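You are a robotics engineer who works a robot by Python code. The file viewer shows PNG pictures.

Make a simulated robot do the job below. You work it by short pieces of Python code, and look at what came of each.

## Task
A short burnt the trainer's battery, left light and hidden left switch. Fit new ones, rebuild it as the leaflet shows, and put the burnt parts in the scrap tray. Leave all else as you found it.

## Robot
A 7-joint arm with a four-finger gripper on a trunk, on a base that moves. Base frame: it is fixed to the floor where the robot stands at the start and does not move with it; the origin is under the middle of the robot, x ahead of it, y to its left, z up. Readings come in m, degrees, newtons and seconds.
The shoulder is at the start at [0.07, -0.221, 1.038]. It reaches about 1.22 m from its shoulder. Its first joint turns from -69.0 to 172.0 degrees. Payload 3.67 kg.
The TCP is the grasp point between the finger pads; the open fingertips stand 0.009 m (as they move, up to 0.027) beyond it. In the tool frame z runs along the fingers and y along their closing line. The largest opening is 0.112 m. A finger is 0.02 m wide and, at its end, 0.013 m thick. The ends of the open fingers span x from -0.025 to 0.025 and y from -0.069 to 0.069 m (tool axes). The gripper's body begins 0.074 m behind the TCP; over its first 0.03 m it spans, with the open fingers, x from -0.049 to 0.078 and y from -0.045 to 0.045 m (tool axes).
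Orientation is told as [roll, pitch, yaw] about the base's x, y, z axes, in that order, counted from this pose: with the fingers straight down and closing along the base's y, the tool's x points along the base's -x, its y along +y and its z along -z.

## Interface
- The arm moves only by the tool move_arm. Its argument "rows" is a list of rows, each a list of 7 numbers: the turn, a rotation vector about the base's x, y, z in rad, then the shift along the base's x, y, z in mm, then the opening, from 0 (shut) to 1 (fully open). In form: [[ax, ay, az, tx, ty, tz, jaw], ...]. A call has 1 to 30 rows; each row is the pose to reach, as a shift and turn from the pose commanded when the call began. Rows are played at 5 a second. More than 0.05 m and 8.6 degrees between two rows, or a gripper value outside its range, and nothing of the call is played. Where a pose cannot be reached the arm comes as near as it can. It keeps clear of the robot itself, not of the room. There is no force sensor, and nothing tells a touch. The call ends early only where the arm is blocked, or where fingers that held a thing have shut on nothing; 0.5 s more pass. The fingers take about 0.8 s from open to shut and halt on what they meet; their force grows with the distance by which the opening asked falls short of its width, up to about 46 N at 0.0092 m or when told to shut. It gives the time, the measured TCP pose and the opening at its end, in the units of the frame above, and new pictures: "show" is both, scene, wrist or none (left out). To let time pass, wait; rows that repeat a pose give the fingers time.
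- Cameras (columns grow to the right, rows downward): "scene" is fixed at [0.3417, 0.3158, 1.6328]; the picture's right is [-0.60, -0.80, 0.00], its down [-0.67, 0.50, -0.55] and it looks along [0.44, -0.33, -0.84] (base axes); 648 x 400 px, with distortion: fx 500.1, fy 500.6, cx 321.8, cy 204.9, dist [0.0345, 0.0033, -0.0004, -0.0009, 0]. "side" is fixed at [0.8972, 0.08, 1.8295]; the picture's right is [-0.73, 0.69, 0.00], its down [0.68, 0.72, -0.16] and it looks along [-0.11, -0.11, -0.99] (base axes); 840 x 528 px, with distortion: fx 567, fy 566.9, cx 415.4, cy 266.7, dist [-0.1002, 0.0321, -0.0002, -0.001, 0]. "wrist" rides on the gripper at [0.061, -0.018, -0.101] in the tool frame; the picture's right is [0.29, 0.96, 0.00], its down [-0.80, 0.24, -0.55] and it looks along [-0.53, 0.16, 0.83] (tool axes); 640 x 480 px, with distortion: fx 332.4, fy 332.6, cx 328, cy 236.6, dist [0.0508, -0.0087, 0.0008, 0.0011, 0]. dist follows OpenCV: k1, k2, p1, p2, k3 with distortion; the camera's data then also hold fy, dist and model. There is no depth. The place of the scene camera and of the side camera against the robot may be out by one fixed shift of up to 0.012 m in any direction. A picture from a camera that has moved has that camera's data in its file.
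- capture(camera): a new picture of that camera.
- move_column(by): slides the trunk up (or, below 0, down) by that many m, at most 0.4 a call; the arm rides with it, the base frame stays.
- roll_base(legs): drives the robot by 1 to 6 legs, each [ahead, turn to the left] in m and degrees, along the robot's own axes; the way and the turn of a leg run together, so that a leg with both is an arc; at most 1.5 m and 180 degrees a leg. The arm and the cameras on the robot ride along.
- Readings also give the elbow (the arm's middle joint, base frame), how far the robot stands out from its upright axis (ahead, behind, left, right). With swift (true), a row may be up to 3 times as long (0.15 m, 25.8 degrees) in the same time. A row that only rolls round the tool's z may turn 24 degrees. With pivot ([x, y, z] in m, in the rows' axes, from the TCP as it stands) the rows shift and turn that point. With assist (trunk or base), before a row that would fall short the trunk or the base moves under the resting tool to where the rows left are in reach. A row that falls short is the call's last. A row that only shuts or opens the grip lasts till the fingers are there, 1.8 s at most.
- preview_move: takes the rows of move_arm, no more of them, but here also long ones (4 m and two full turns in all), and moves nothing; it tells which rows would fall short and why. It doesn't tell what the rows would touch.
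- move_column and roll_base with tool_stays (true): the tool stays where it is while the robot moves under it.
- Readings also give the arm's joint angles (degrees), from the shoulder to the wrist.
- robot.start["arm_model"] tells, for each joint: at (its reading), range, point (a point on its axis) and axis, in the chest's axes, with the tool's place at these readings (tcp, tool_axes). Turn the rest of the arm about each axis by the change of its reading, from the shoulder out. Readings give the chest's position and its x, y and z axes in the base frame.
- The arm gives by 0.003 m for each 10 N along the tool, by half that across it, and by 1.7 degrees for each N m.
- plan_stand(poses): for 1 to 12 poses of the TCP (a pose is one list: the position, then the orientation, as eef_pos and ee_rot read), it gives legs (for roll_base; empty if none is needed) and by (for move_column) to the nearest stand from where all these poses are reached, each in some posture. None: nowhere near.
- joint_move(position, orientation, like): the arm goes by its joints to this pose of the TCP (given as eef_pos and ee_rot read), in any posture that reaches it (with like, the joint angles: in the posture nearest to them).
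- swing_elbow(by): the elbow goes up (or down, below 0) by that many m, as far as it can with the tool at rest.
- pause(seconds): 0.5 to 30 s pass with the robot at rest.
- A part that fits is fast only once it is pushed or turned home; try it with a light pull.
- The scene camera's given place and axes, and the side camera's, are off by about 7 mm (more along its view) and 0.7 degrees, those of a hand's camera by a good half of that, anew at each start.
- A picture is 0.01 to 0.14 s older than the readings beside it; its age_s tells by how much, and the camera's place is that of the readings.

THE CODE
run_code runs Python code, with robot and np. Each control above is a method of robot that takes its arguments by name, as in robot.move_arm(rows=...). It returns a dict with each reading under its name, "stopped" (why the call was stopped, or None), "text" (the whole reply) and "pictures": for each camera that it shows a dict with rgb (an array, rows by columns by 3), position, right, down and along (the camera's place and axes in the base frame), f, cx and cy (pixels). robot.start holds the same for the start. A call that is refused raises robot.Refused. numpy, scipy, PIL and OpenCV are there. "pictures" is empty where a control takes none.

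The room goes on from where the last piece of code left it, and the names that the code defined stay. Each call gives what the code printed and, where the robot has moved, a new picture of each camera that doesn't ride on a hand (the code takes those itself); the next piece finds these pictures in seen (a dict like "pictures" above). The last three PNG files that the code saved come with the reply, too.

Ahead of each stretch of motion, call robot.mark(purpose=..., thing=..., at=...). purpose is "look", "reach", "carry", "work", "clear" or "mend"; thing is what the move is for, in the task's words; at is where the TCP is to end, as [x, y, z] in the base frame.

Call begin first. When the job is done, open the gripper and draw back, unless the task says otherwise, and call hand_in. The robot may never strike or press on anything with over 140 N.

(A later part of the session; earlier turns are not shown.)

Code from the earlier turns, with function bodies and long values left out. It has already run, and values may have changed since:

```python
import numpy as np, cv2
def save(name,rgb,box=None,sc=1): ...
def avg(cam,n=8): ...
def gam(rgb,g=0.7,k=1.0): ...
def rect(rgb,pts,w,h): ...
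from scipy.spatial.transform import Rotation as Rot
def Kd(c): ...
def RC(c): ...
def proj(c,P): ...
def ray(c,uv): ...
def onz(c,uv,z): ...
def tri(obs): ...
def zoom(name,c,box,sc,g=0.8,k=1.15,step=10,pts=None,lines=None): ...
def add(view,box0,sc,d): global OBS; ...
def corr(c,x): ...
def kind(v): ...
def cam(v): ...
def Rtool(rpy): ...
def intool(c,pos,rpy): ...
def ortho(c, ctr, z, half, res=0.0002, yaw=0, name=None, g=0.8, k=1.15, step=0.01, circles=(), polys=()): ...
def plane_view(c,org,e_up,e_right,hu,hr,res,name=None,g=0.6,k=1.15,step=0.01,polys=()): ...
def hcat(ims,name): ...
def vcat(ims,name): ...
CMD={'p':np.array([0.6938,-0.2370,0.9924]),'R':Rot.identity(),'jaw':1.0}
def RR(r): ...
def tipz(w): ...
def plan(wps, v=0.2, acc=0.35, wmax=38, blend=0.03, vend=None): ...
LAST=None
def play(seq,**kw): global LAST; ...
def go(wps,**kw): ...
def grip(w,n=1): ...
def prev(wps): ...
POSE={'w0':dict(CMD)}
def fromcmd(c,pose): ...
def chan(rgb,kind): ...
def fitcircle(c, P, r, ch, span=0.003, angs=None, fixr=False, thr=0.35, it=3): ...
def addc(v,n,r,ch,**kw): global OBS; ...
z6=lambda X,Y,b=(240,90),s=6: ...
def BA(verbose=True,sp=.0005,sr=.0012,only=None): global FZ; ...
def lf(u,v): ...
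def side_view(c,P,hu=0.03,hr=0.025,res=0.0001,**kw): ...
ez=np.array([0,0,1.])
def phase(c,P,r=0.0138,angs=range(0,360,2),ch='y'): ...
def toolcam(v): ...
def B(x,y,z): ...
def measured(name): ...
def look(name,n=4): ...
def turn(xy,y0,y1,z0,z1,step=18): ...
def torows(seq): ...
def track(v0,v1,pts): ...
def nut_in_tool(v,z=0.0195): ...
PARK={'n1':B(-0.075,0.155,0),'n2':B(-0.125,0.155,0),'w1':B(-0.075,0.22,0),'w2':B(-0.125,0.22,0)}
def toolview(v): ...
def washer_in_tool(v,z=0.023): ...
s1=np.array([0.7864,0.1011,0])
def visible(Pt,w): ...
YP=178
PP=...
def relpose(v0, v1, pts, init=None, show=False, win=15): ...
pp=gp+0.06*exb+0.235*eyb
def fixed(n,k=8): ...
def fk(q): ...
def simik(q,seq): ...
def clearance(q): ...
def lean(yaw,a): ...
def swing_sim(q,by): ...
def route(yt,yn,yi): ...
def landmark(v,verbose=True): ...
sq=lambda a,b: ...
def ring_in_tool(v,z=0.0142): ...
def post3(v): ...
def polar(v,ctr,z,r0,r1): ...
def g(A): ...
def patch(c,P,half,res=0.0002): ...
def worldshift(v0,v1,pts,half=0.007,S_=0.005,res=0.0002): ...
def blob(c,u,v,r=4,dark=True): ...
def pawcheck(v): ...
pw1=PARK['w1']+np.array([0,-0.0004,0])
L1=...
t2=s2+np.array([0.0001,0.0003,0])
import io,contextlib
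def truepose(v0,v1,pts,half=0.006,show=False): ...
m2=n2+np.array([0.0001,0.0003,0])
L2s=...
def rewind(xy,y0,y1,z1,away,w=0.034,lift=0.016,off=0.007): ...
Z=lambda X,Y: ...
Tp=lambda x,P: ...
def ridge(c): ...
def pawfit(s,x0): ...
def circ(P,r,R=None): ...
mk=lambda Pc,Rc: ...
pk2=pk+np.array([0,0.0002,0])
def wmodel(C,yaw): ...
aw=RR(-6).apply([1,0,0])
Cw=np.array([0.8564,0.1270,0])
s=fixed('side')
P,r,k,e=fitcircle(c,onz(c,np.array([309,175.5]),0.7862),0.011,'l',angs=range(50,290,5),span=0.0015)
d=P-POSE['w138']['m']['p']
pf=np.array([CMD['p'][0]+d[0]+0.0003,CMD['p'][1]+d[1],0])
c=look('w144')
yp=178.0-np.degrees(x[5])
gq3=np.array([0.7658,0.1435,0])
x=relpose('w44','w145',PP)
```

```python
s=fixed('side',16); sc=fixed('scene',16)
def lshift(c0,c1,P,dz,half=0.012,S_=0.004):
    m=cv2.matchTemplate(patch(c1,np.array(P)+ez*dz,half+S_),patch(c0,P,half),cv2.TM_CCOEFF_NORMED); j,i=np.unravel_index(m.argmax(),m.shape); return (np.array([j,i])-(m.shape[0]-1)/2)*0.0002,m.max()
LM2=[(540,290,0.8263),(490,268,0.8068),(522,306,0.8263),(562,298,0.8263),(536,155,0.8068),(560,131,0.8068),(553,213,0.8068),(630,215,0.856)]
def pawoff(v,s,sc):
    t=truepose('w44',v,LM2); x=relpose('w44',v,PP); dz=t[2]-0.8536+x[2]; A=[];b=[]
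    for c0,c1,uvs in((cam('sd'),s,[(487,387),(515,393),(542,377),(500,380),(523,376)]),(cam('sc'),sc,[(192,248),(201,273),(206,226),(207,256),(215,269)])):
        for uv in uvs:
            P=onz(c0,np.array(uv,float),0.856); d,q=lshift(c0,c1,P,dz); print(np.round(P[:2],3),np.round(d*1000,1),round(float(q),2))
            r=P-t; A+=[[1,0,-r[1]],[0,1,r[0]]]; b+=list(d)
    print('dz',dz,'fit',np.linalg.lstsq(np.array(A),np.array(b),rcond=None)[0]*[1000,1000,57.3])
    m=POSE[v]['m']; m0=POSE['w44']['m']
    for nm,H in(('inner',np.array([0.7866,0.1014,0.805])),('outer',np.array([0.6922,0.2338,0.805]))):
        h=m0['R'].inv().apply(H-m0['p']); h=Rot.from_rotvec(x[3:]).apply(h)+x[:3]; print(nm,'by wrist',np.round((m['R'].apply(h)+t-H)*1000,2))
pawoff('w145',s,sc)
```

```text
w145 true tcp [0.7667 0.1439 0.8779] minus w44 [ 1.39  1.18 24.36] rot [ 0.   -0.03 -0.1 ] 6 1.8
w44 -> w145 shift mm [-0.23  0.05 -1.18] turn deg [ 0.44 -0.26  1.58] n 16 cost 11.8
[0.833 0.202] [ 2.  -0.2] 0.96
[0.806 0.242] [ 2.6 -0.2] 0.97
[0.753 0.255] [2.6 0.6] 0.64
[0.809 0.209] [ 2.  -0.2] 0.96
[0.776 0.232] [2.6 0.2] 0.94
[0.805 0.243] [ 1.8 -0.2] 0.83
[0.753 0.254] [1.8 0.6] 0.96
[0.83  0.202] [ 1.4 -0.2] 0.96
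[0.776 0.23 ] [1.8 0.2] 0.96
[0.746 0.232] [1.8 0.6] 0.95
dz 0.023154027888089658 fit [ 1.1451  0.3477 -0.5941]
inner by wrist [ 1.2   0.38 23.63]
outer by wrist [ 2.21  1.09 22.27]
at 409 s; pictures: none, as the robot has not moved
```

```python
gq4=gq3+np.array([-0.0013,-0.0004,0]); yq=yp+0.55
go([(gq4+ez*0.8762,yq,None)],v=0.02)
c=look('w146'); s=fixed('side',16); sc=fixed('scene',16); pawoff('w146',s,sc)
hcat([zoom(None,s,(440,290,590,410),6,step=10),zoom(None,c,(160,70,480,250),3,step=20)],'a.png')
```

```text
t=409.3 rows=1 cmd=[0.7645 0.1431 0.8762] rpy=[  0.   0. 177.] err_mm=[-0.3  0.   0.3] err_deg=[ 0.08 -0.31 -0.16] open=0.0132 j=[105.4, 11.8, 75.6, 85.4, -74.1, -80.3, -106.4] stopped=None
w146 meas - cmd [-0.    0.16  0.55] [ 0.05 -0.18 -0.14]
w146 true tcp [0.765  0.1436 0.8769] minus w44 [-0.3   0.96 23.3 ] rot [-0.06  0.06 -0.04] 7 4.0
w44 -> w146 shift mm [-0.23  0.04 -1.18] turn deg [ 0.45 -0.28  1.59] n 16 cost 11.9
[0.833 0.202] [-0.4  0.2] 0.97
[0.806 0.242] [0.  0.2] 0.97
[0.753 0.255] [-0.2  0.2] 0.64
[0.809 0.209] [-0.2  0.2] 0.96
[0.776 0.232] [-0.4  0. ] 0.96
[0.805 0.243] [-0.8  0. ] 0.85
[0.753 0.254] [-1.   0.2] 0.96
[0.83  0.202] [-0.6  0.2] 0.98
[0.776 0.23 ] [-1.2  0.2] 0.97
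[0.746 0.232] [-1.   0.4] 0.96
dz 0.022093713609276068 fit [-0.5803  0.1801 -0.0002]
inner by wrist [ 0.05  0.6  22.43]
outer by wrist [-0.28  0.36 21.44]
at 409 s; pictures: scene, side, a.png
```

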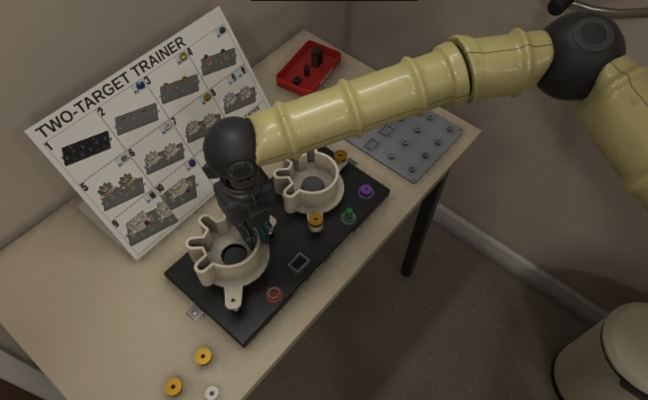

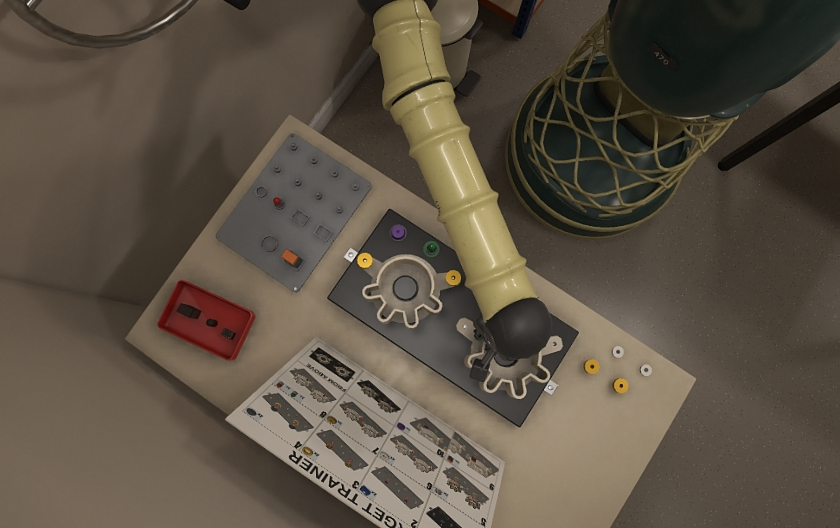

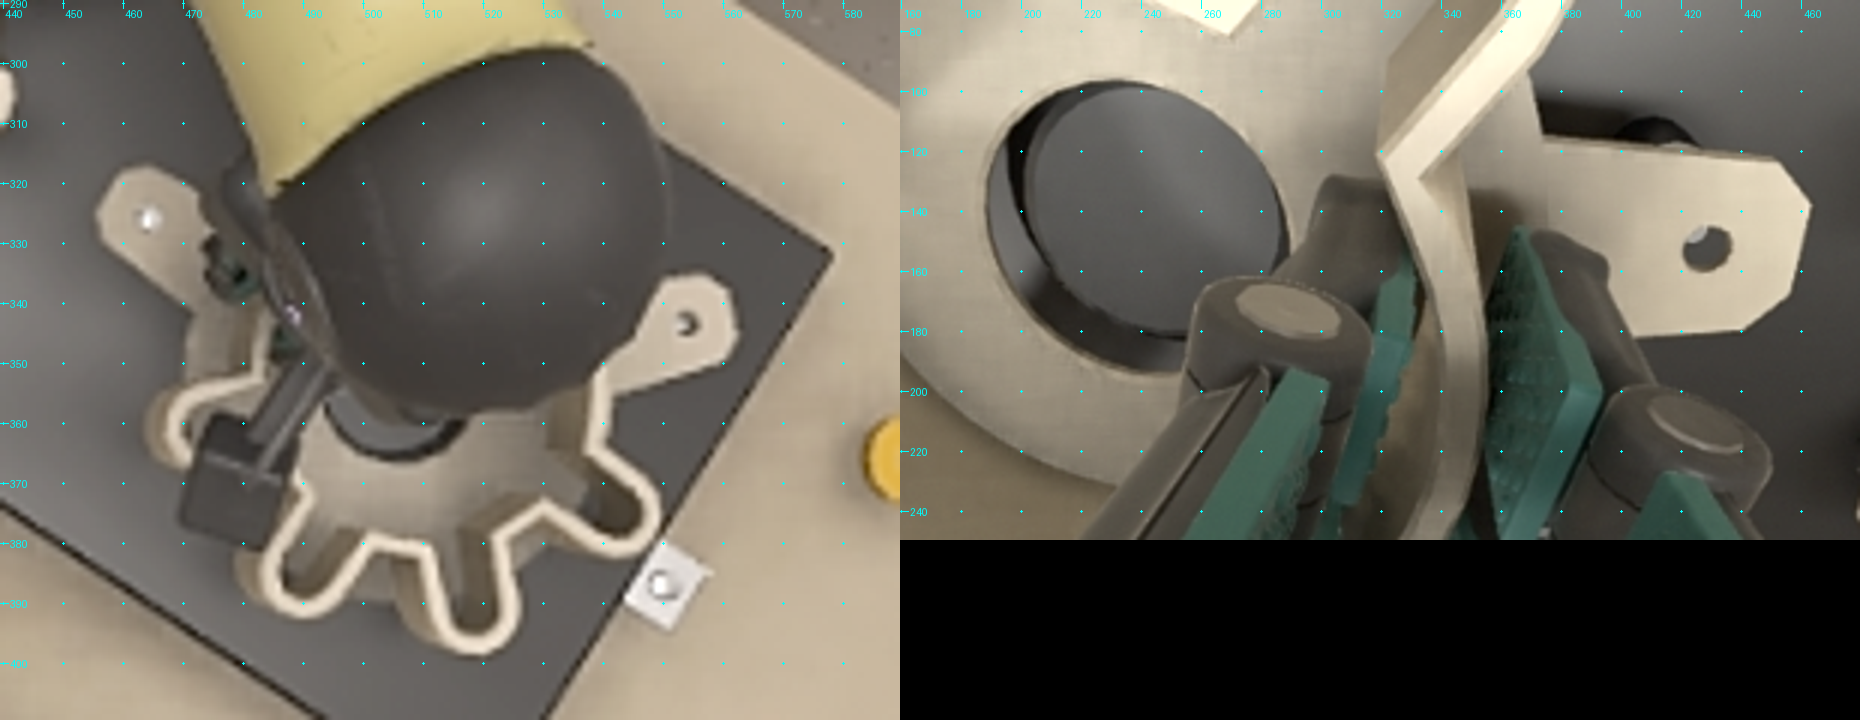

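```python
gq5=gq4+np.array([0.0002,-0.0003,0])
go([(gq5+ez*0.8548,None,None)],v=0.022)
c=look('w147'); s=fixed('side',16); sc=fixed('scene',16); pawoff('w147',s,sc)
hcat([zoom(None,s,(440,290,590,410),6,step=10),zoom(None,c,(160,70,480,250),3,step=20)],'a.png')
```

```text
t=410.8 rows=6 cmd=[0.7647 0.1428 0.8548] rpy=[  0.   0. 177.] err_mm=[ 0.8 -0.1  0. ] err_deg=[ 0.09 -0.21 -0.16] open=0.0132 j=[104.0, 11.8, 75.2, 85.5, -75.4, -79.4, -106.2] stopped=None
w147 meas - cmd [0.47 0.1  0.21] [ 0.08 -0.14 -0.16]
w147 true tcp [0.7654 0.143  0.8553] minus w44 [0.13 0.37 1.75] rot [-0.06  0.03 -0.11] 8 5.3
w44 -> w147 shift mm [-0.28  0.08 -1.19] turn deg [ 0.35 -0.35  1.62] n 16 cost 10.5
[0.833 0.202] [ 0.2 -0.2] 0.98
[0.806 0.242] [ 0.4 -0.4] 0.99
[0.753 0.255] [ 0.2 -0.2] 0.99
[0.809 0.209] [ 0.2 -0.4] 0.99
[0.776 0.232] [ 0.2 -0.4] 0.96
[0.805 0.243] [ 0.2 -0.4] 0.97
[0.753 0.254] [ 0.  -0.2] 0.98
[0.83  0.202] [ 0.6 -0.4] 0.96
[0.776 0.23 ] [ 0.  -0.4] 0.97
[0.746 0.232] [ 0.  -0.2] 0.98
dz 0.000528913302935008 fit [ 0.2016 -0.3204  0.0011]
inner by wrist [0.45 0.09 0.74]
outer by wrist [ 0.09 -0.17  0.2 ]
at 411 s; pictures: scene, side, a.png
```

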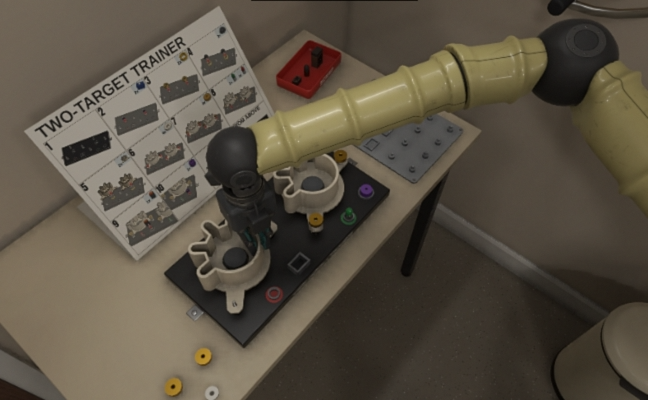

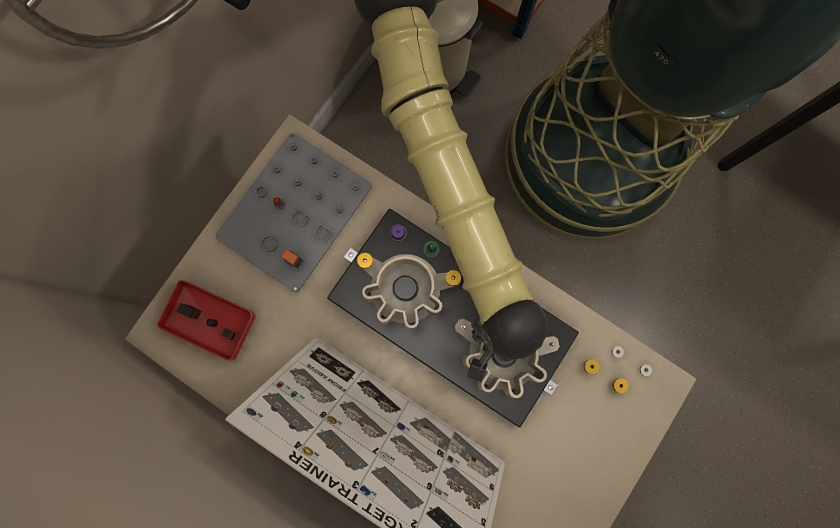

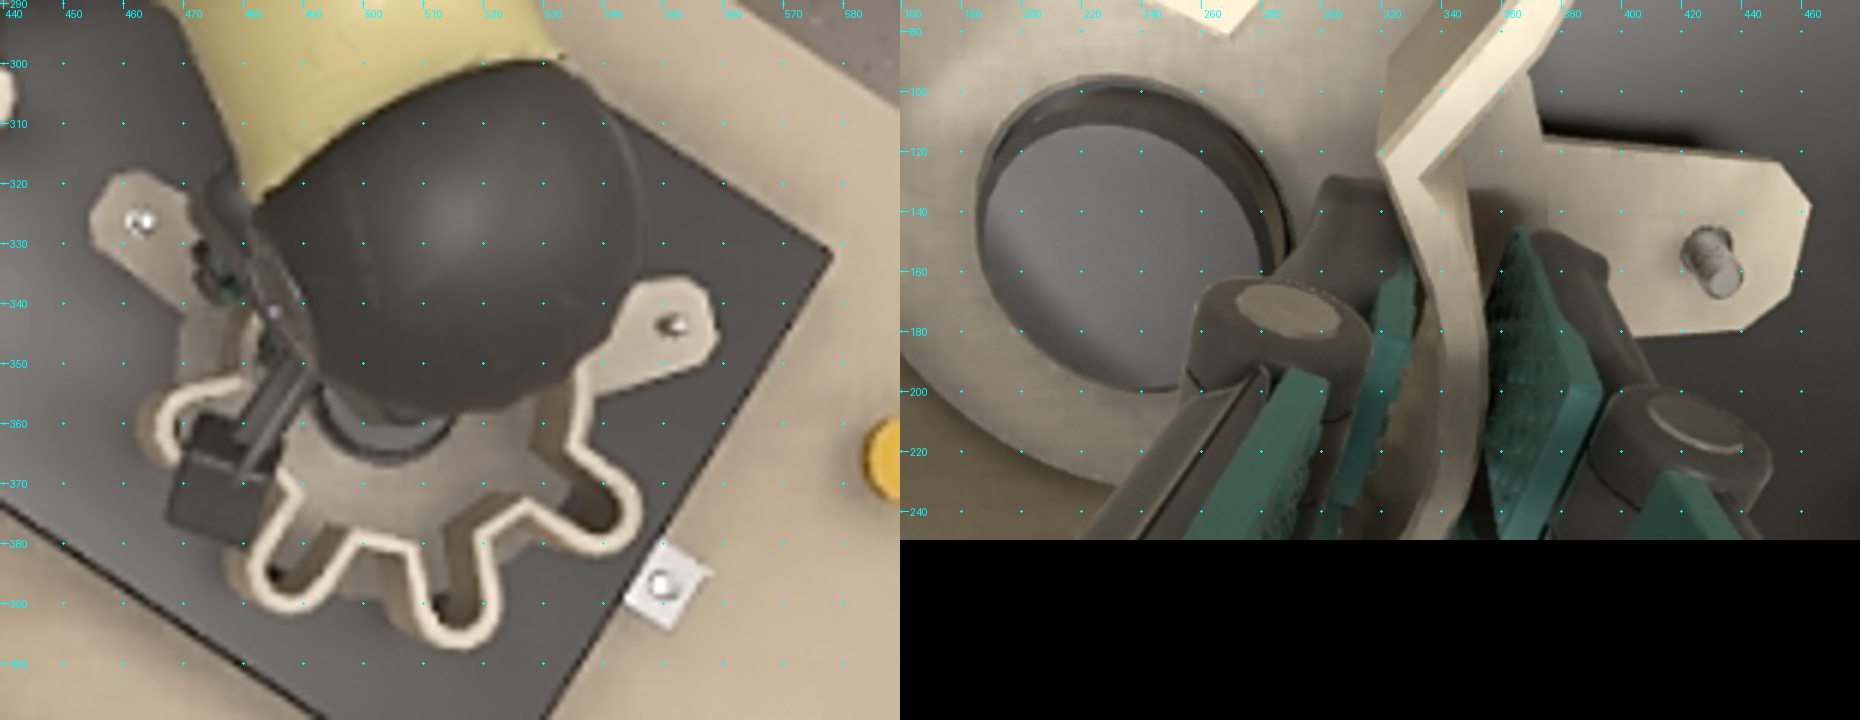

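```python
POS={}
for k,z in(('w1',0.764),('w2',0.764),('n1',0.774),('n2',0.774)):
    u=blob(s,*proj(s,np.array(PARK[k])+ez*z)[0]); POS[k]=onz(s,u,z)*[1,1,0]; print(k,POS[k])
robot.mark(purpose='clear',thing='left target (paw)',at=[0.7647,0.1428,0.905])
play([(gq5+ez*0.8543,CMD['R'],0.028/0.112)])
pw1=POS['w1']+np.array([-0.0003,0.0002,0])
robot.mark(purpose='reach',thing='washer for the inner stud',at=[float(pw1[0]),float(pw1[1]),0.7875])
go([(gq5+ez*0.91,None,None),((0.66,0.295,0.905),130,0.031),(pw1+ez*0.845,103,None),(pw1+ez*0.7874,None,None)],v=0.2,acc=0.3,blend=0.025)
c=look('w148'); print(washer_in_tool('w148'))
grip(0.015); c=look('w149'); print(washer_in_tool('w149'))
assert 0.0185<LAST['opening']<0.0205
robot.mark(purpose='carry',thing='washer for the inner stud',at=[0.7866,0.1012,0.835])
t1=s1+np.array([0.0002,0.0002,0])
go([(pw1+ez*0.85,None,None),((0.65,0.305,0.905),None,None),(t1+ez*0.907,None,None),(t1+ez*0.854,None,None)],v=0.2,acc=0.25,blend=0.022)
c=look('w150')
for v in('w40','w93','w94','w150'): truepose('w39',v,L1)
hcat([zoom(None,cam(v),(280,130,400,240),5,step=10) for v in('w149','w93','w150')],'b.png')
```

```text
w1 [0.586 0.401 0.   ]
w2 [0.6009 0.3391 0.    ]
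n1 [0.6593 0.3214 0.    ]
n2 [0.6444 0.385  0.    ]
t=411.4 rows=1 cmd=[0.7647 0.1428 0.8543] rpy=[  0.   0. 177.] err_mm=[0.7 0.  0.3] err_deg=[ 0.09 -0.21 -0.16] open=0.0281 j=[104.0, 11.8, 75.1, 85.5, -75.4, -79.4, -106.1] stopped=None
t=415.0 rows=16 cmd=[0.5857 0.4012 0.7874] rpy=[  0.   0. 103.] err_mm=[0.5 0.2 0.2] err_deg=[-0.1  -0.02 -0.  ] open=0.0309 j=[107.4, -15.5, 68.9, 80.9, -67.9, -68.5, -14.0] stopped=None
w148 meas - cmd [ 0.37 -0.25  0.36] [-0.08 -0.01 -0.01]
(array([-0.49, -0.8 ]), np.float64(3.54), 58)
t=415.9 rows=1 cmd=[0.5857 0.4012 0.7874] rpy=[  0.   0. 103.] err_mm=[0.7 0.2 0.7] err_deg=[-0.1  -0.02 -0.  ] open=0.0198 j=[107.5, -15.5, 68.9, 80.9, -67.8, -68.6, -14.1] stopped=None
w149 meas - cmd [ 0.57 -0.25  0.86] [-0.08 -0.01 -0.02]
(array([-0.33, -0.23]), np.float64(4.23), 53)
t=419.7 rows=17 cmd=[0.7866 0.1013 0.854 ] rpy=[  0.   0. 103.] err_mm=[-0.7  0.5 -0.3] err_deg=[-0.1  -0.02 -0.  ] open=0.0198 j=[109.2, 13.1, 67.0, 85.1, -69.2, -74.3, -37.7] stopped=None
w150 meas - cmd [-0.05  0.55  0.06] [-0.08  0.01 -0.06]
w40 true tcp [0.7862 0.1006 0.835 ] minus w39 [ -0.09   0.16 -17.73] rot [0.07 0.01 0.01] 12 49.6
w93 true tcp [0.7859 0.1    0.8538] minus w39 [-0.38 -0.4   1.07] rot [ 0.   -0.   -0.05] 14 5.5
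w94 true tcp [0.787  0.1    0.8349] minus w39 [  0.73  -0.41 -17.85] rot [-0.   -0.1  -0.04] 12 64.7
w150 true tcp [0.7864 0.1006 0.854 ] minus w39 [0.17 0.17 1.31] rot [-0.02  0.01 -0.08] 14 5.4
at 420 s; pictures: scene, side, b.png
```

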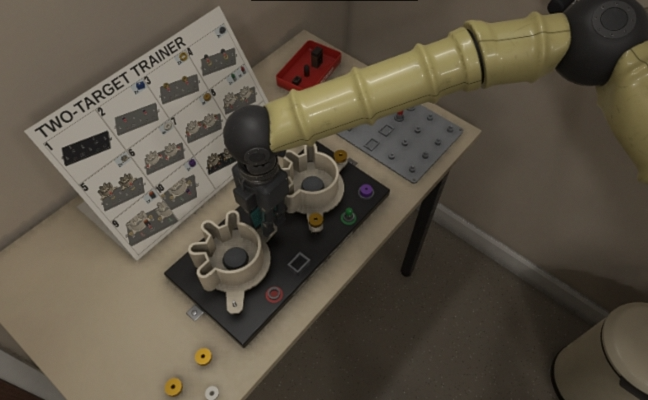

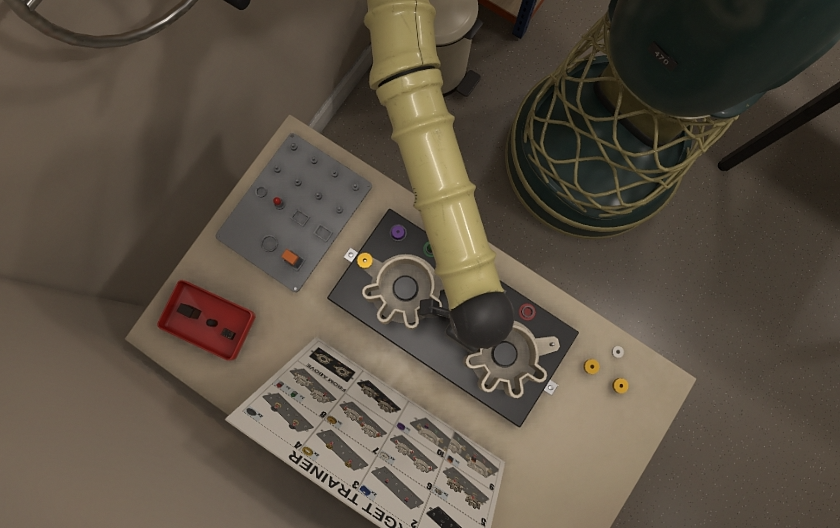

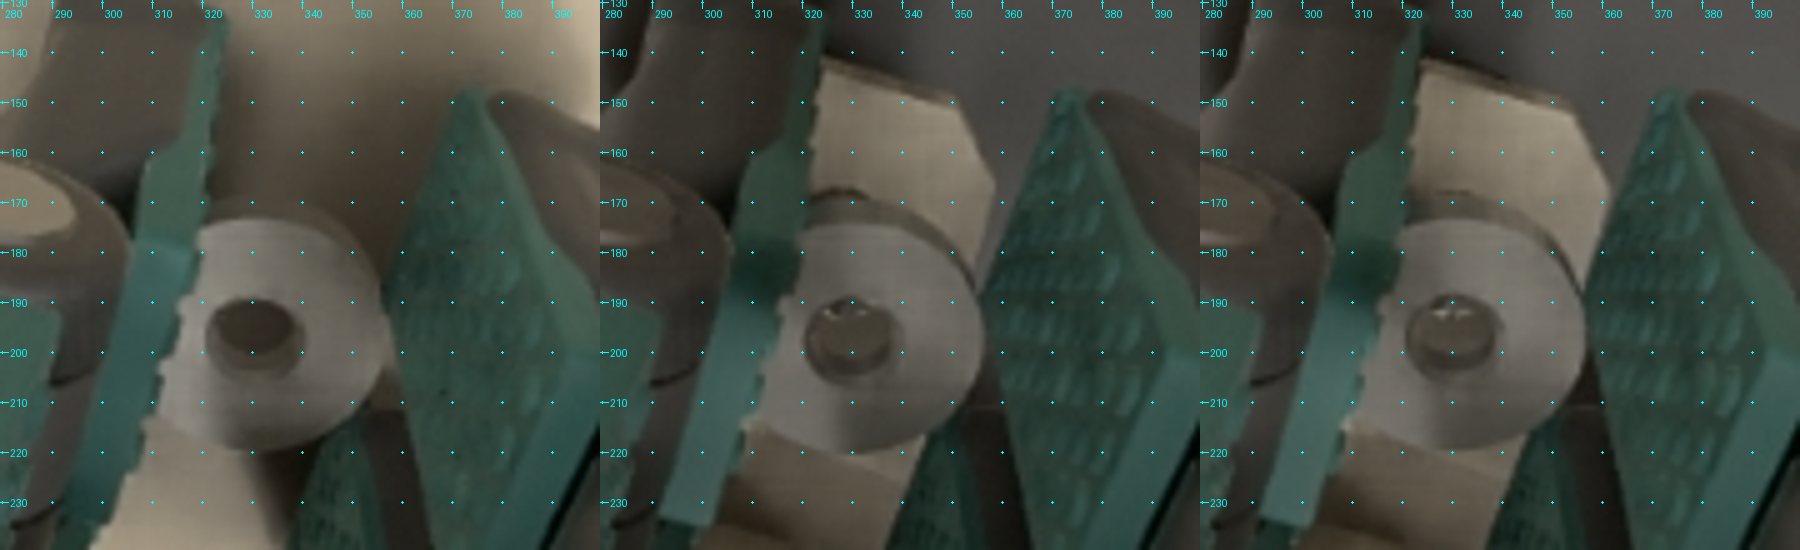

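```python
go([(t1+ez*0.8353,None,None)],v=0.035)
c=look('w151'); t=truepose('w39','w151',L1); assert t[2]<0.8365
robot.mark(purpose='clear',thing='washer on the inner stud',at=[0.7866,0.1013,0.905])
grip(0.029); c=look('w152')
pw2=POS['w2']+np.array([0.0002,0.0,0])
robot.mark(purpose='reach',thing='washer for the outer stud',at=[float(pw2[0]),float(pw2[1]),0.7876])
go([(t1+ez*0.908,None,None),((0.655,0.27,0.905),138,0.032),(pw2+ez*0.85,148,None),(pw2+ez*0.7875,None,None)],v=0.2,acc=0.3,blend=0.022)
c=look('w153'); print(washer_in_tool('w153'))
grip(0.015); c=look('w154'); print(washer_in_tool('w154'))
assert 0.0185<LAST['opening']<0.0205
robot.mark(purpose='carry',thing='washer for the outer stud',at=[0.6922,0.2339,0.835])
go([(pw2+ez*0.85,None,None),(t2+np.array([-0.02,0.023,0.878]),None,None),(t2+ez*0.874,None,None),(t2+ez*0.854,None,None)],v=0.16,acc=0.25,blend=0.025)
c=look('w155'); print(washer_in_tool('w155'))
L3=[(318,247,0.7812),(194,114,0.761),(437,160,0.7812),(466,150,0.795),(603,117,0.797),(598,62,0.797),(450,174,0.7812),(164,74,0.761),(580,108,0.7812)]
for v in('w36','w98','w99','w155'): truepose('w35',v,L3)
hcat([zoom(None,cam(v),(280,130,400,240),5,step=10) for v in('w152','w98','w155')],'b.png')
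```

```text
t=421.0 rows=4 cmd=[0.7866 0.1013 0.8353] rpy=[  0.   0. 103.] err_mm=[-0.9  0.2  0. ] err_deg=[-0.1  -0.02 -0.  ] open=0.0198 j=[108.4, 12.9, 66.0, 85.3, -69.7, -72.9, -37.5] stopped=None
w151 meas - cmd [-0.57  0.36  0.2 ] [-0.1  -0.01  0.05]
w151 true tcp [0.7863 0.1009 0.8351] minus w39 [  0.01   0.47 -17.61] rot [-0.01  0.01  0.07] 12 53.2
t=421.5 rows=1 cmd=[0.7866 0.1013 0.8353] rpy=[  0.   0. 103.] err_mm=[ 0.9  0.2 -0.7] err_deg=[-0.1  -0.02 -0.  ] open=0.0289 j=[108.3, 12.9, 65.9, 85.2, -69.7, -72.8, -37.6] stopped=None
w152 meas - cmd [ 1.27  0.29 -0.64] [-0.08 -0.02 -0.01]
t=424.8 rows=15 cmd=[0.6011 0.3391 0.7875] rpy=[  0.   0. 148.] err_mm=[-1.   0.3  0.7] err_deg=[-0.02 -0.22  0.  ] open=0.0316 j=[104.8, -7.7, 71.5, 87.7, -73.9, -70.8, -57.7] stopped=None
w153 meas - cmd [-0.33  0.78  0.57] [-0.02 -0.14  0.06]
(array([-0.69, -0.23]), np.float64(4.05), 72)
t=425.4 rows=1 cmd=[0.6011 0.3391 0.7875] rpy=[  0.   0. 148.] err_mm=[-0.7  0.2  0.6] err_deg=[-0.02 -0.22  0.  ] open=0.0192 j=[104.8, -7.7, 71.5, 87.7, -73.9, -70.8, -57.8] stopped=None
w154 meas - cmd [-0.08  0.69  0.52] [-0.01 -0.14  0.05]
(array([-0.56, -0.38]), np.float64(4.13), 72)
t=428.1 rows=11 cmd=[0.6923 0.2342 0.854 ] rpy=[  0.   0. 148.] err_mm=[-0.4 -1.4  0.1] err_deg=[-0.02 -0.22  0.  ] open=0.0192 j=[107.4, 3.7, 73.2, 88.0, -71.8, -75.6, -68.6] stopped=None
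w155 meas - cmd [-0.46 -0.33  0.42] [-0.01 -0.15  0.02]
(array([-0.46, -0.36]), np.float64(4.11), 56)
w36 true tcp [0.6926 0.2335 0.8352] minus w35 [  0.94   0.37 -18.34] rot [ 0.03 -0.02 -0.04] 5 1.6
w98 true tcp [0.6928 0.2331 0.8535] minus w35 [ 1.12 -0.04 -0.03] rot [0.03 0.   0.04] 9 0.9
w99 true tcp [0.6925 0.2342 0.8351] minus w35 [  0.83   1.02 -18.41] rot [ 0.01 -0.02 -0.06] 5 1.6
w155 true tcp [0.6923 0.2338 0.8543] minus w35 [0.61 0.69 0.74] rot [-0.01  0.03 -0.02] 9 0.9
at 428 s; pictures: scene, side, b.png
```

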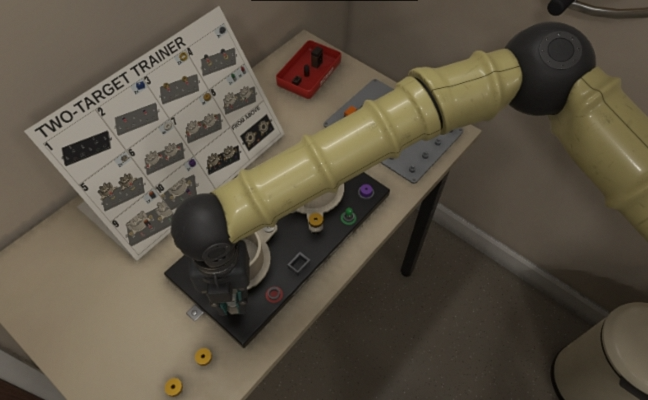

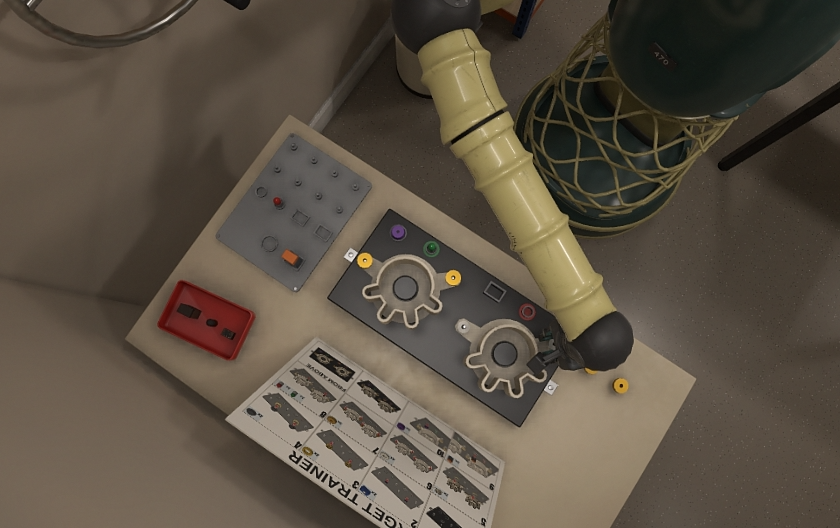

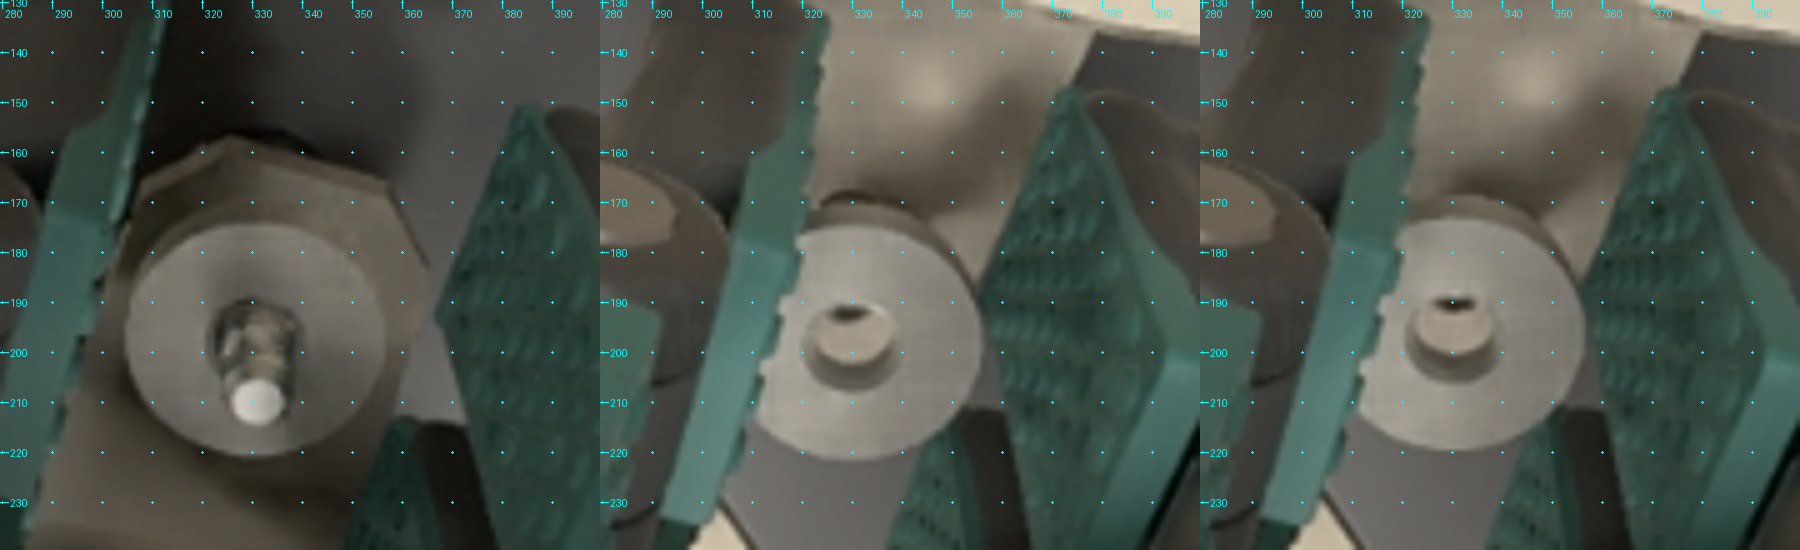

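```python
go([(t2+ez*0.8352,None,None)],v=0.035)
c=look('w156'); t=truepose('w35','w156',L3); assert t[2]<0.8365
robot.mark(purpose='clear',thing='washer on the outer stud',at=[0.6923,0.2342,0.88])
grip(0.029); c=look('w157')
pn2=POS['n2']+np.array([0.0001,0.0,0])
robot.mark(purpose='reach',thing='nut for the outer stud',at=[float(pn2[0]),float(pn2[1]),0.795])
go([(t2+ez*0.87,None,None),(t2+np.array([-0.012,0.02,0.876]),None,None),(pn2+ez*0.845,238,0.036),(pn2+ez*0.7952,None,None)],v=0.16,acc=0.3,blend=0.016,wmax=40)
c=look('w158'); print(nut_in_tool('w158',z=0.0215))
grip(0.019); c=look('w159'); print(nut_in_tool('w159',z=0.0215))
assert 0.024<LAST['opening']<0.027
robot.mark(purpose='carry',thing='nut for the outer stud',at=[0.6919,0.2342,0.851])
go([(pn2+ez*0.847,None,None),(m2+np.array([-0.009,0.028,0.886]),None,None),(m2+ez*0.884,None,None),(m2+ez*0.863,None,None)],v=0.16,acc=0.25,blend=0.025)
c=look('w160'); print(nut_in_tool('w160',z=0.0215)); t=truepose('w30','w160',L2s)
hcat([zoom(None,cam(v),(280,130,400,240),5,step=10) for v in('w157','w103','w160')],'b.png')
```

```text
t=429.3 rows=4 cmd=[0.6923 0.2342 0.8352] rpy=[  0.   0. 148.] err_mm=[1.6 0.4 0. ] err_deg=[ 0.03 -0.14  0.  ] open=0.0192 j=[106.0, 3.5, 72.6, 88.0, -73.0, -74.9, -68.3] stopped=None
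w156 meas - cmd [ 1.11 -0.26  0.64] [ 0.04 -0.12  0.04]
w156 true tcp [0.6931 0.2339 0.8356] minus w35 [  1.44   0.74 -17.91] rot [ 0.06 -0.03 -0.01] 5 3.4
t=429.9 rows=1 cmd=[0.6923 0.2342 0.8352] rpy=[  0.   0. 148.] err_mm=[ 1.8  0.3 -0.4] err_deg=[-0.02 -0.22  0.  ] open=0.029 j=[106.0, 3.5, 72.6, 88.0, -73.1, -74.8, -68.3] stopped=None
w157 meas - cmd [ 1.34 -0.33  0.22] [ 0.01 -0.16  0.04]
t=433.9 rows=18 cmd=[0.6445 0.385  0.7952] rpy=[   0.    0. -122.] err_mm=[ 0.5 -0.1  0.8] err_deg=[ 0.03 -0.14 -0.1 ] open=0.035 j=[97.6, -11.3, 78.6, 75.7, -79.5, -79.4, -152.6] stopped=None
w158 meas - cmd [ 0.17 -0.2   0.53] [ 0.02 -0.07 -0.16]
(array([-0.16, -0.35]), np.float64(13.53), np.float64(29.1))
t=434.5 rows=1 cmd=[0.6445 0.385  0.7952] rpy=[   0.    0. -122.] err_mm=[ 0.8 -0.4  0.5] err_deg=[ 0.08 -0.05 -0.2 ] open=0.0252 j=[97.6, -11.3, 78.6, 75.6, -79.5, -79.4, -152.6] stopped=None
w159 meas - cmd [ 0.42 -0.47  0.22] [ 0.04 -0.04 -0.22]
(array([-0.16, -0.17]), np.float64(13.54), np.float64(28.9))
t=437.1 rows=11 cmd=[0.6919 0.2342 0.863 ] rpy=[   0.    0. -122.] err_mm=[-0.3 -2.2  0.1] err_deg=[ 0.08 -0.05 -0.2 ] open=0.0252 j=[101.9, 5.2, 80.8, 87.9, -77.8, -82.4, -156.9] stopped=None
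w160 meas - cmd [ 0.18 -2.12  0.57] [ 0.04 -0.05 -0.25]
(array([-0.06, -0.2 ]), np.float64(13.6), np.float64(29.2))
w160 true tcp [0.6928 0.2327 0.8637] minus w30 [ 0.36 -0.85 16.19] rot [-0.    0.01 -0.1 ] 8 14.1
at 437 s; pictures: scene, side, b.png
```

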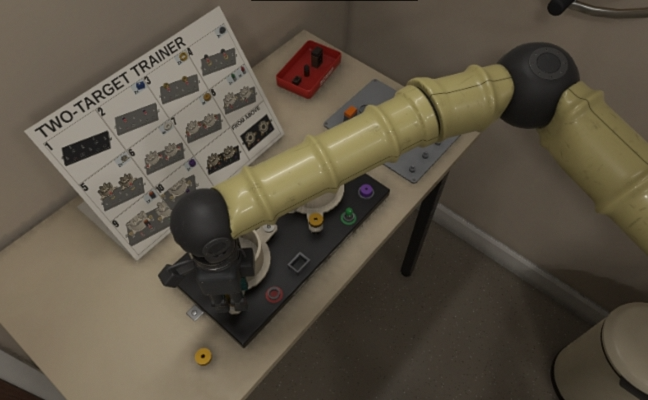

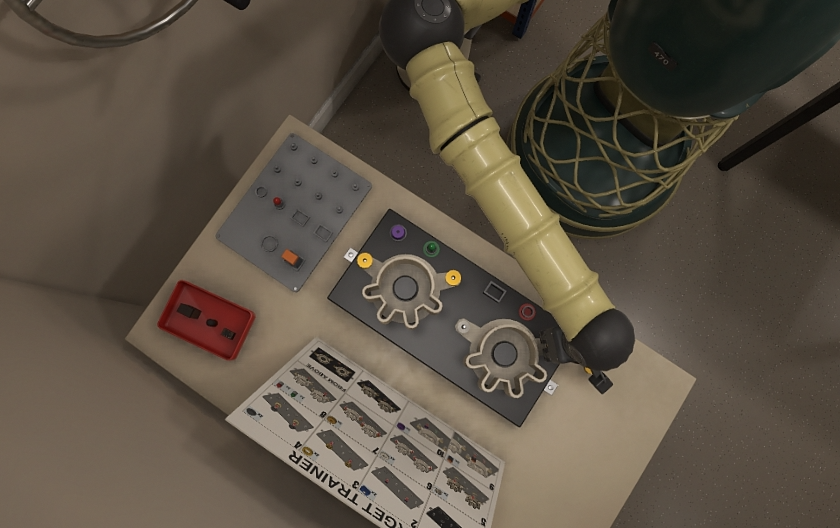

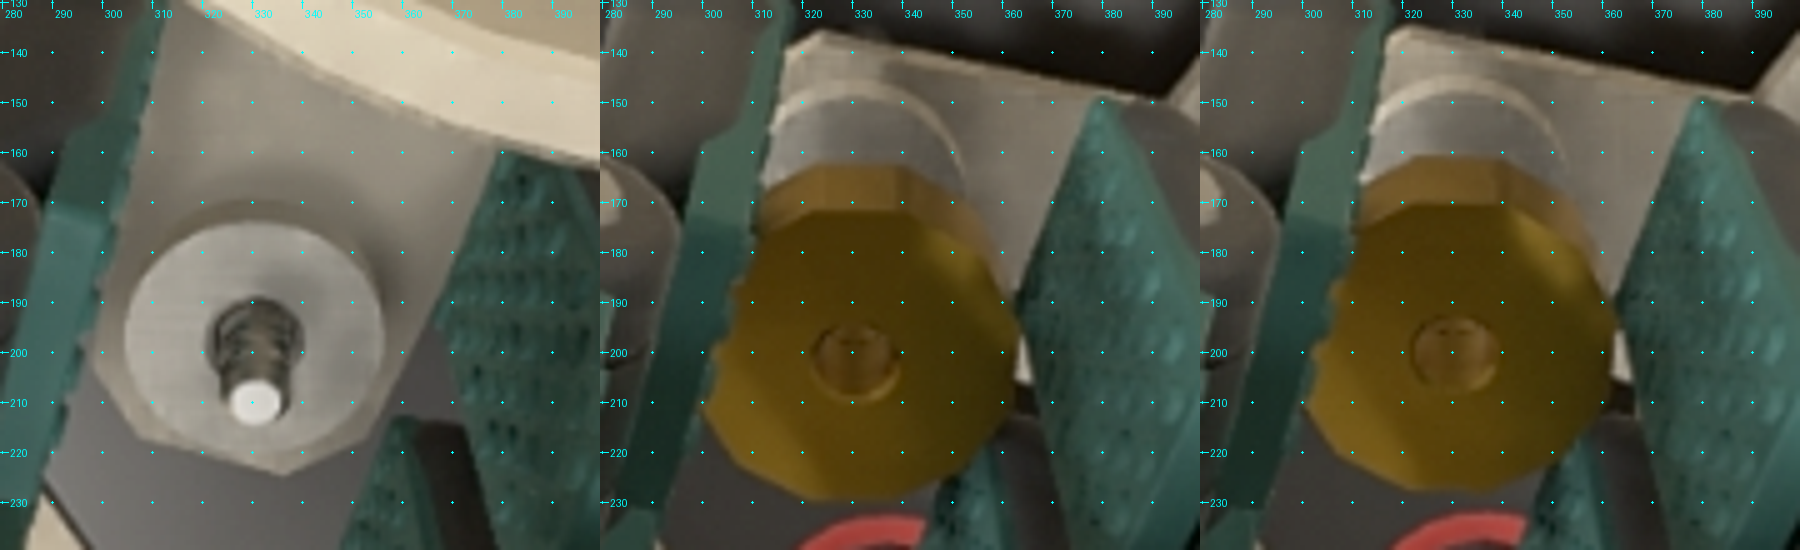

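```python
m2b=m2+np.array([-0.0003,0.0007,0])
go([(m2b+ez*0.860,None,None),(m2b+ez*0.8506,None,None)],v=0.02,blend=0.001)
c=look('w161'); print(nut_in_tool('w161',z=0.0215)); t=truepose('w30','w161',L2s); assert t[2]<0.8525
robot.mark(purpose='work',thing='screw on the outer nut',at=[0.6919,0.2342,0.848])
turn(m2,238,-107,0.8501,0.8493,step=17)
c=look('w162'); print(nut_in_tool('w162',z=0.0215)); t=truepose('w30','w162',L2s[:4]+L2s[5:7])
def pawstill():
    s=fixed('side',4); d=[lshift(cam('sd'),s,onz(cam('sd'),np.array(uv,float),0.856),0) for uv in((487,387),(470,360),(515,393))]
    print('paw',[(np.round(a*1000,1),round(float(q),2)) for a,q in d]); return s,all(np.abs(a).max()<0.0012 for a,q in d if q>0.8) and any(q>0.8 for a,q in d)
s,ok=pawstill(); assert ok
rewind(m2,-107,238,0.8502,148)
c=look('w163'); print(nut_in_tool('w163',z=0.0215)); t=truepose('w30','w163',L2s)
s,ok=pawstill()
hcat([zoom(None,s,(440,300,600,420),5,step=10)]+[zoom(None,cam(v),(290,130,380,240),5,step=10) for v in('w161','w163')],'b.png')
```

```text
t=438.1 rows=4 cmd=[0.6916 0.2349 0.8506] rpy=[   0.    0. -122.] err_mm=[ 0.7 -1.9  0.5] err_deg=[ 0.08 -0.05 -0.2 ] open=0.0252 j=[101.5, 5.0, 80.0, 87.9, -78.2, -81.6, -156.8] stopped=None
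w161 meas - cmd [ 1.12 -1.47  1.07] [ 0.05 -0.06 -0.2 ]
(array([-0.11, -0.19]), np.float64(13.6), np.float64(29.3))
w161 true tcp [0.6924 0.2335 0.8521] minus w30 [-0.01 -0.01  4.62] rot [-0.    0.   -0.02] 8 2.3
t=443.0 rows=22 cmd=[0.6919 0.2342 0.8493] rpy=[   0.    0. -107.] err_mm=[ 0.1 -1.5  0.8] err_deg=[-0.03 -0.1  -0.3 ] open=0.0252 j=[131.5, -12.5, 41.2, 87.8, -29.8, -50.9, 164.4] stopped=None
w162 meas - cmd [ 0.5  -0.69  0.39] [-0.07 -0.03 -0.28]
(array([ 0.22, -0.04]), np.float64(13.65), np.float64(0.0))
w162 true tcp [0.6925 0.2335 0.8505] minus w30 [ 0.08 -0.03  2.97] rot [ 0.04 -0.03 -0.05] 5 3.0
paw [(array([ 0. , -0.4]), 0.98), (array([ 0. , -0.2]), 0.99), (array([ 0.2, -0.2]), 0.99)]
t=448.9 rows=27 cmd=[0.6919 0.2342 0.8502] rpy=[   0.    0. -122.] err_mm=[ 0.9 -0.7  0. ] err_deg=[-0.03  0.14 -0.  ] open=0.0345 j=[100.4, 5.1, 81.2, 87.8, -79.2, -82.8, -156.9] stopped=None
w163 meas - cmd [ 1.25 -0.12  0.13] [-0.03  0.08  0.01]
(array([ 0.32, -0.65]), np.float64(13.62), np.float64(15.3))
w163 true tcp [0.6931 0.2333 0.8505] minus w30 [ 0.66 -0.24  3.01] rot [0.01 0.   0.01] 8 0.6
paw [(array([-0.8, -0.6]), 0.97), (array([-0.6, -0.4]), 0.96), (array([-0.6, -0.6]), 0.97)]
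at 449 s; pictures: scene, side, b.png
```

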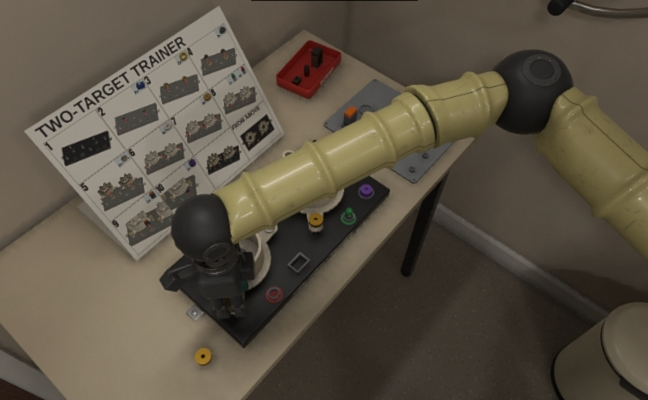

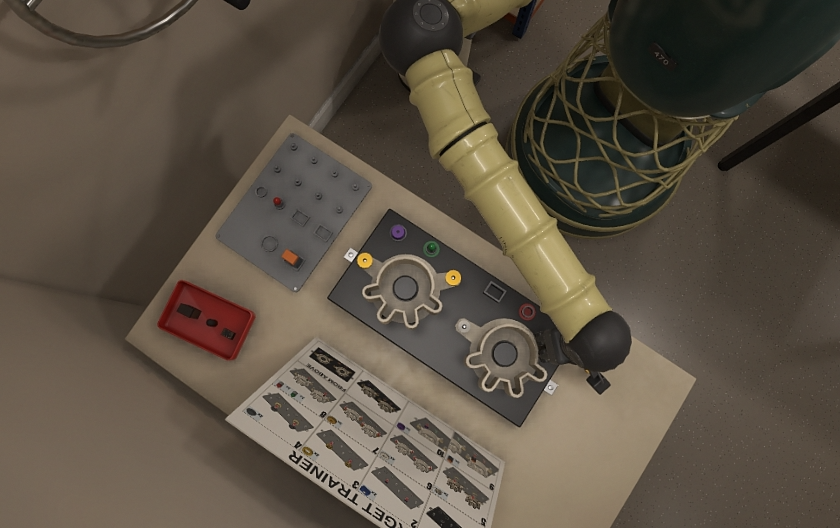

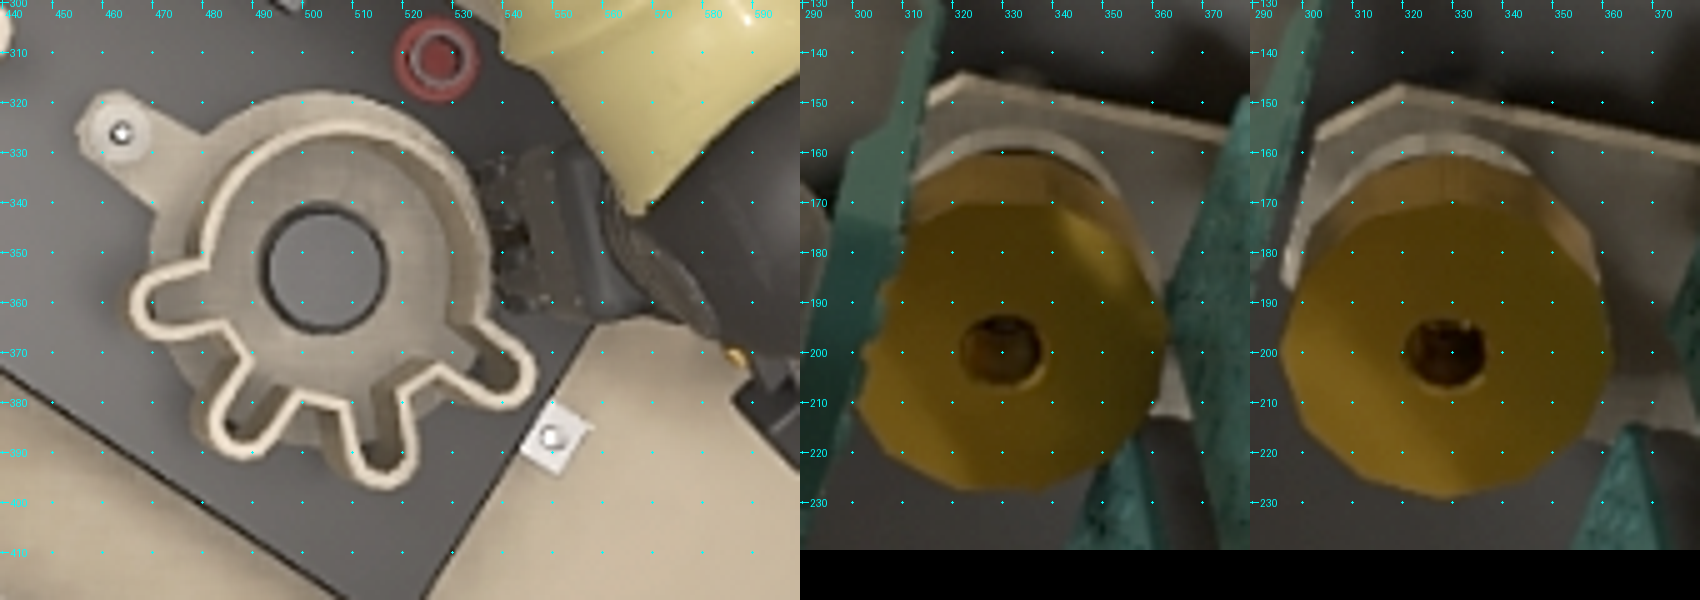

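```python
s=fixed('side',8)
for uv,z in(((527,311),0.7812),((412,322),0.856),((549,387),0.762),((453,277),0.826),((487,387),0.856),((470,360),0.856),((515,393),0.856),((541,378),0.856)):
    d,q=lshift(cam('sd'),s,onz(cam('sd'),np.array(uv,float),z),0); print(uv,np.round(d*1000,1),round(float(q),2))
LP=[(577,193,0.856),(545,108,0.856),(490,140,0.856),(470,77,0.8068),(595,63,0.8068),(322,148,0.8068),(505,212,0.856)]
for v in('w105','w160','w161','w162','w163'):
    with contextlib.redirect_stdout(io.StringIO()): a=truepose('w30',v,L2s[:4]+L2s[5:7]); b=truepose('w30',v,LP)
    print(v,'paw shift',np.round((a-b)*1000,2))
hcat([zoom(None,cam(v),(0,0,640,480),1.5,step=40) for v in('w162','w163')],'c.png')
ortho(cam('w155'),np.array([0.6922,0.2338])+(POSE['w155']['m']['p'][:2]-np.array([0.6923,0.2338]))+np.array([0.0004,0.0]),0.856,0.065,0.00013,name='a.png',circles=[(0,0,0.036),(0,0,0.039),(0,0,0.046)])
```

```text
(527, 311) [ 0.8 -0.4] 0.49
(412, 322) [0.2 0. ] 0.99
(549, 387) [0. 0.] 1.0
(453, 277) [0. 0.] 1.0
(487, 387) [-0.8 -0.6] 0.97
(470, 360) [-0.6 -0.4] 0.96
(515, 393) [-0.6 -0.6] 0.97
(541, 378) [-0.6 -0.4] 0.97
w105 paw shift [ 0.57 -0.31  0.45]
w160 paw shift [ 0.2  -0.63 -1.13]
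w161 paw shift [-0.03 -0.29  0.02]
w162 paw shift [ 0.11 -0.51  0.05]
w163 paw shift [-0.68 -0.68 -0.17]
at 449 s; pictures: c.png, a.png
```

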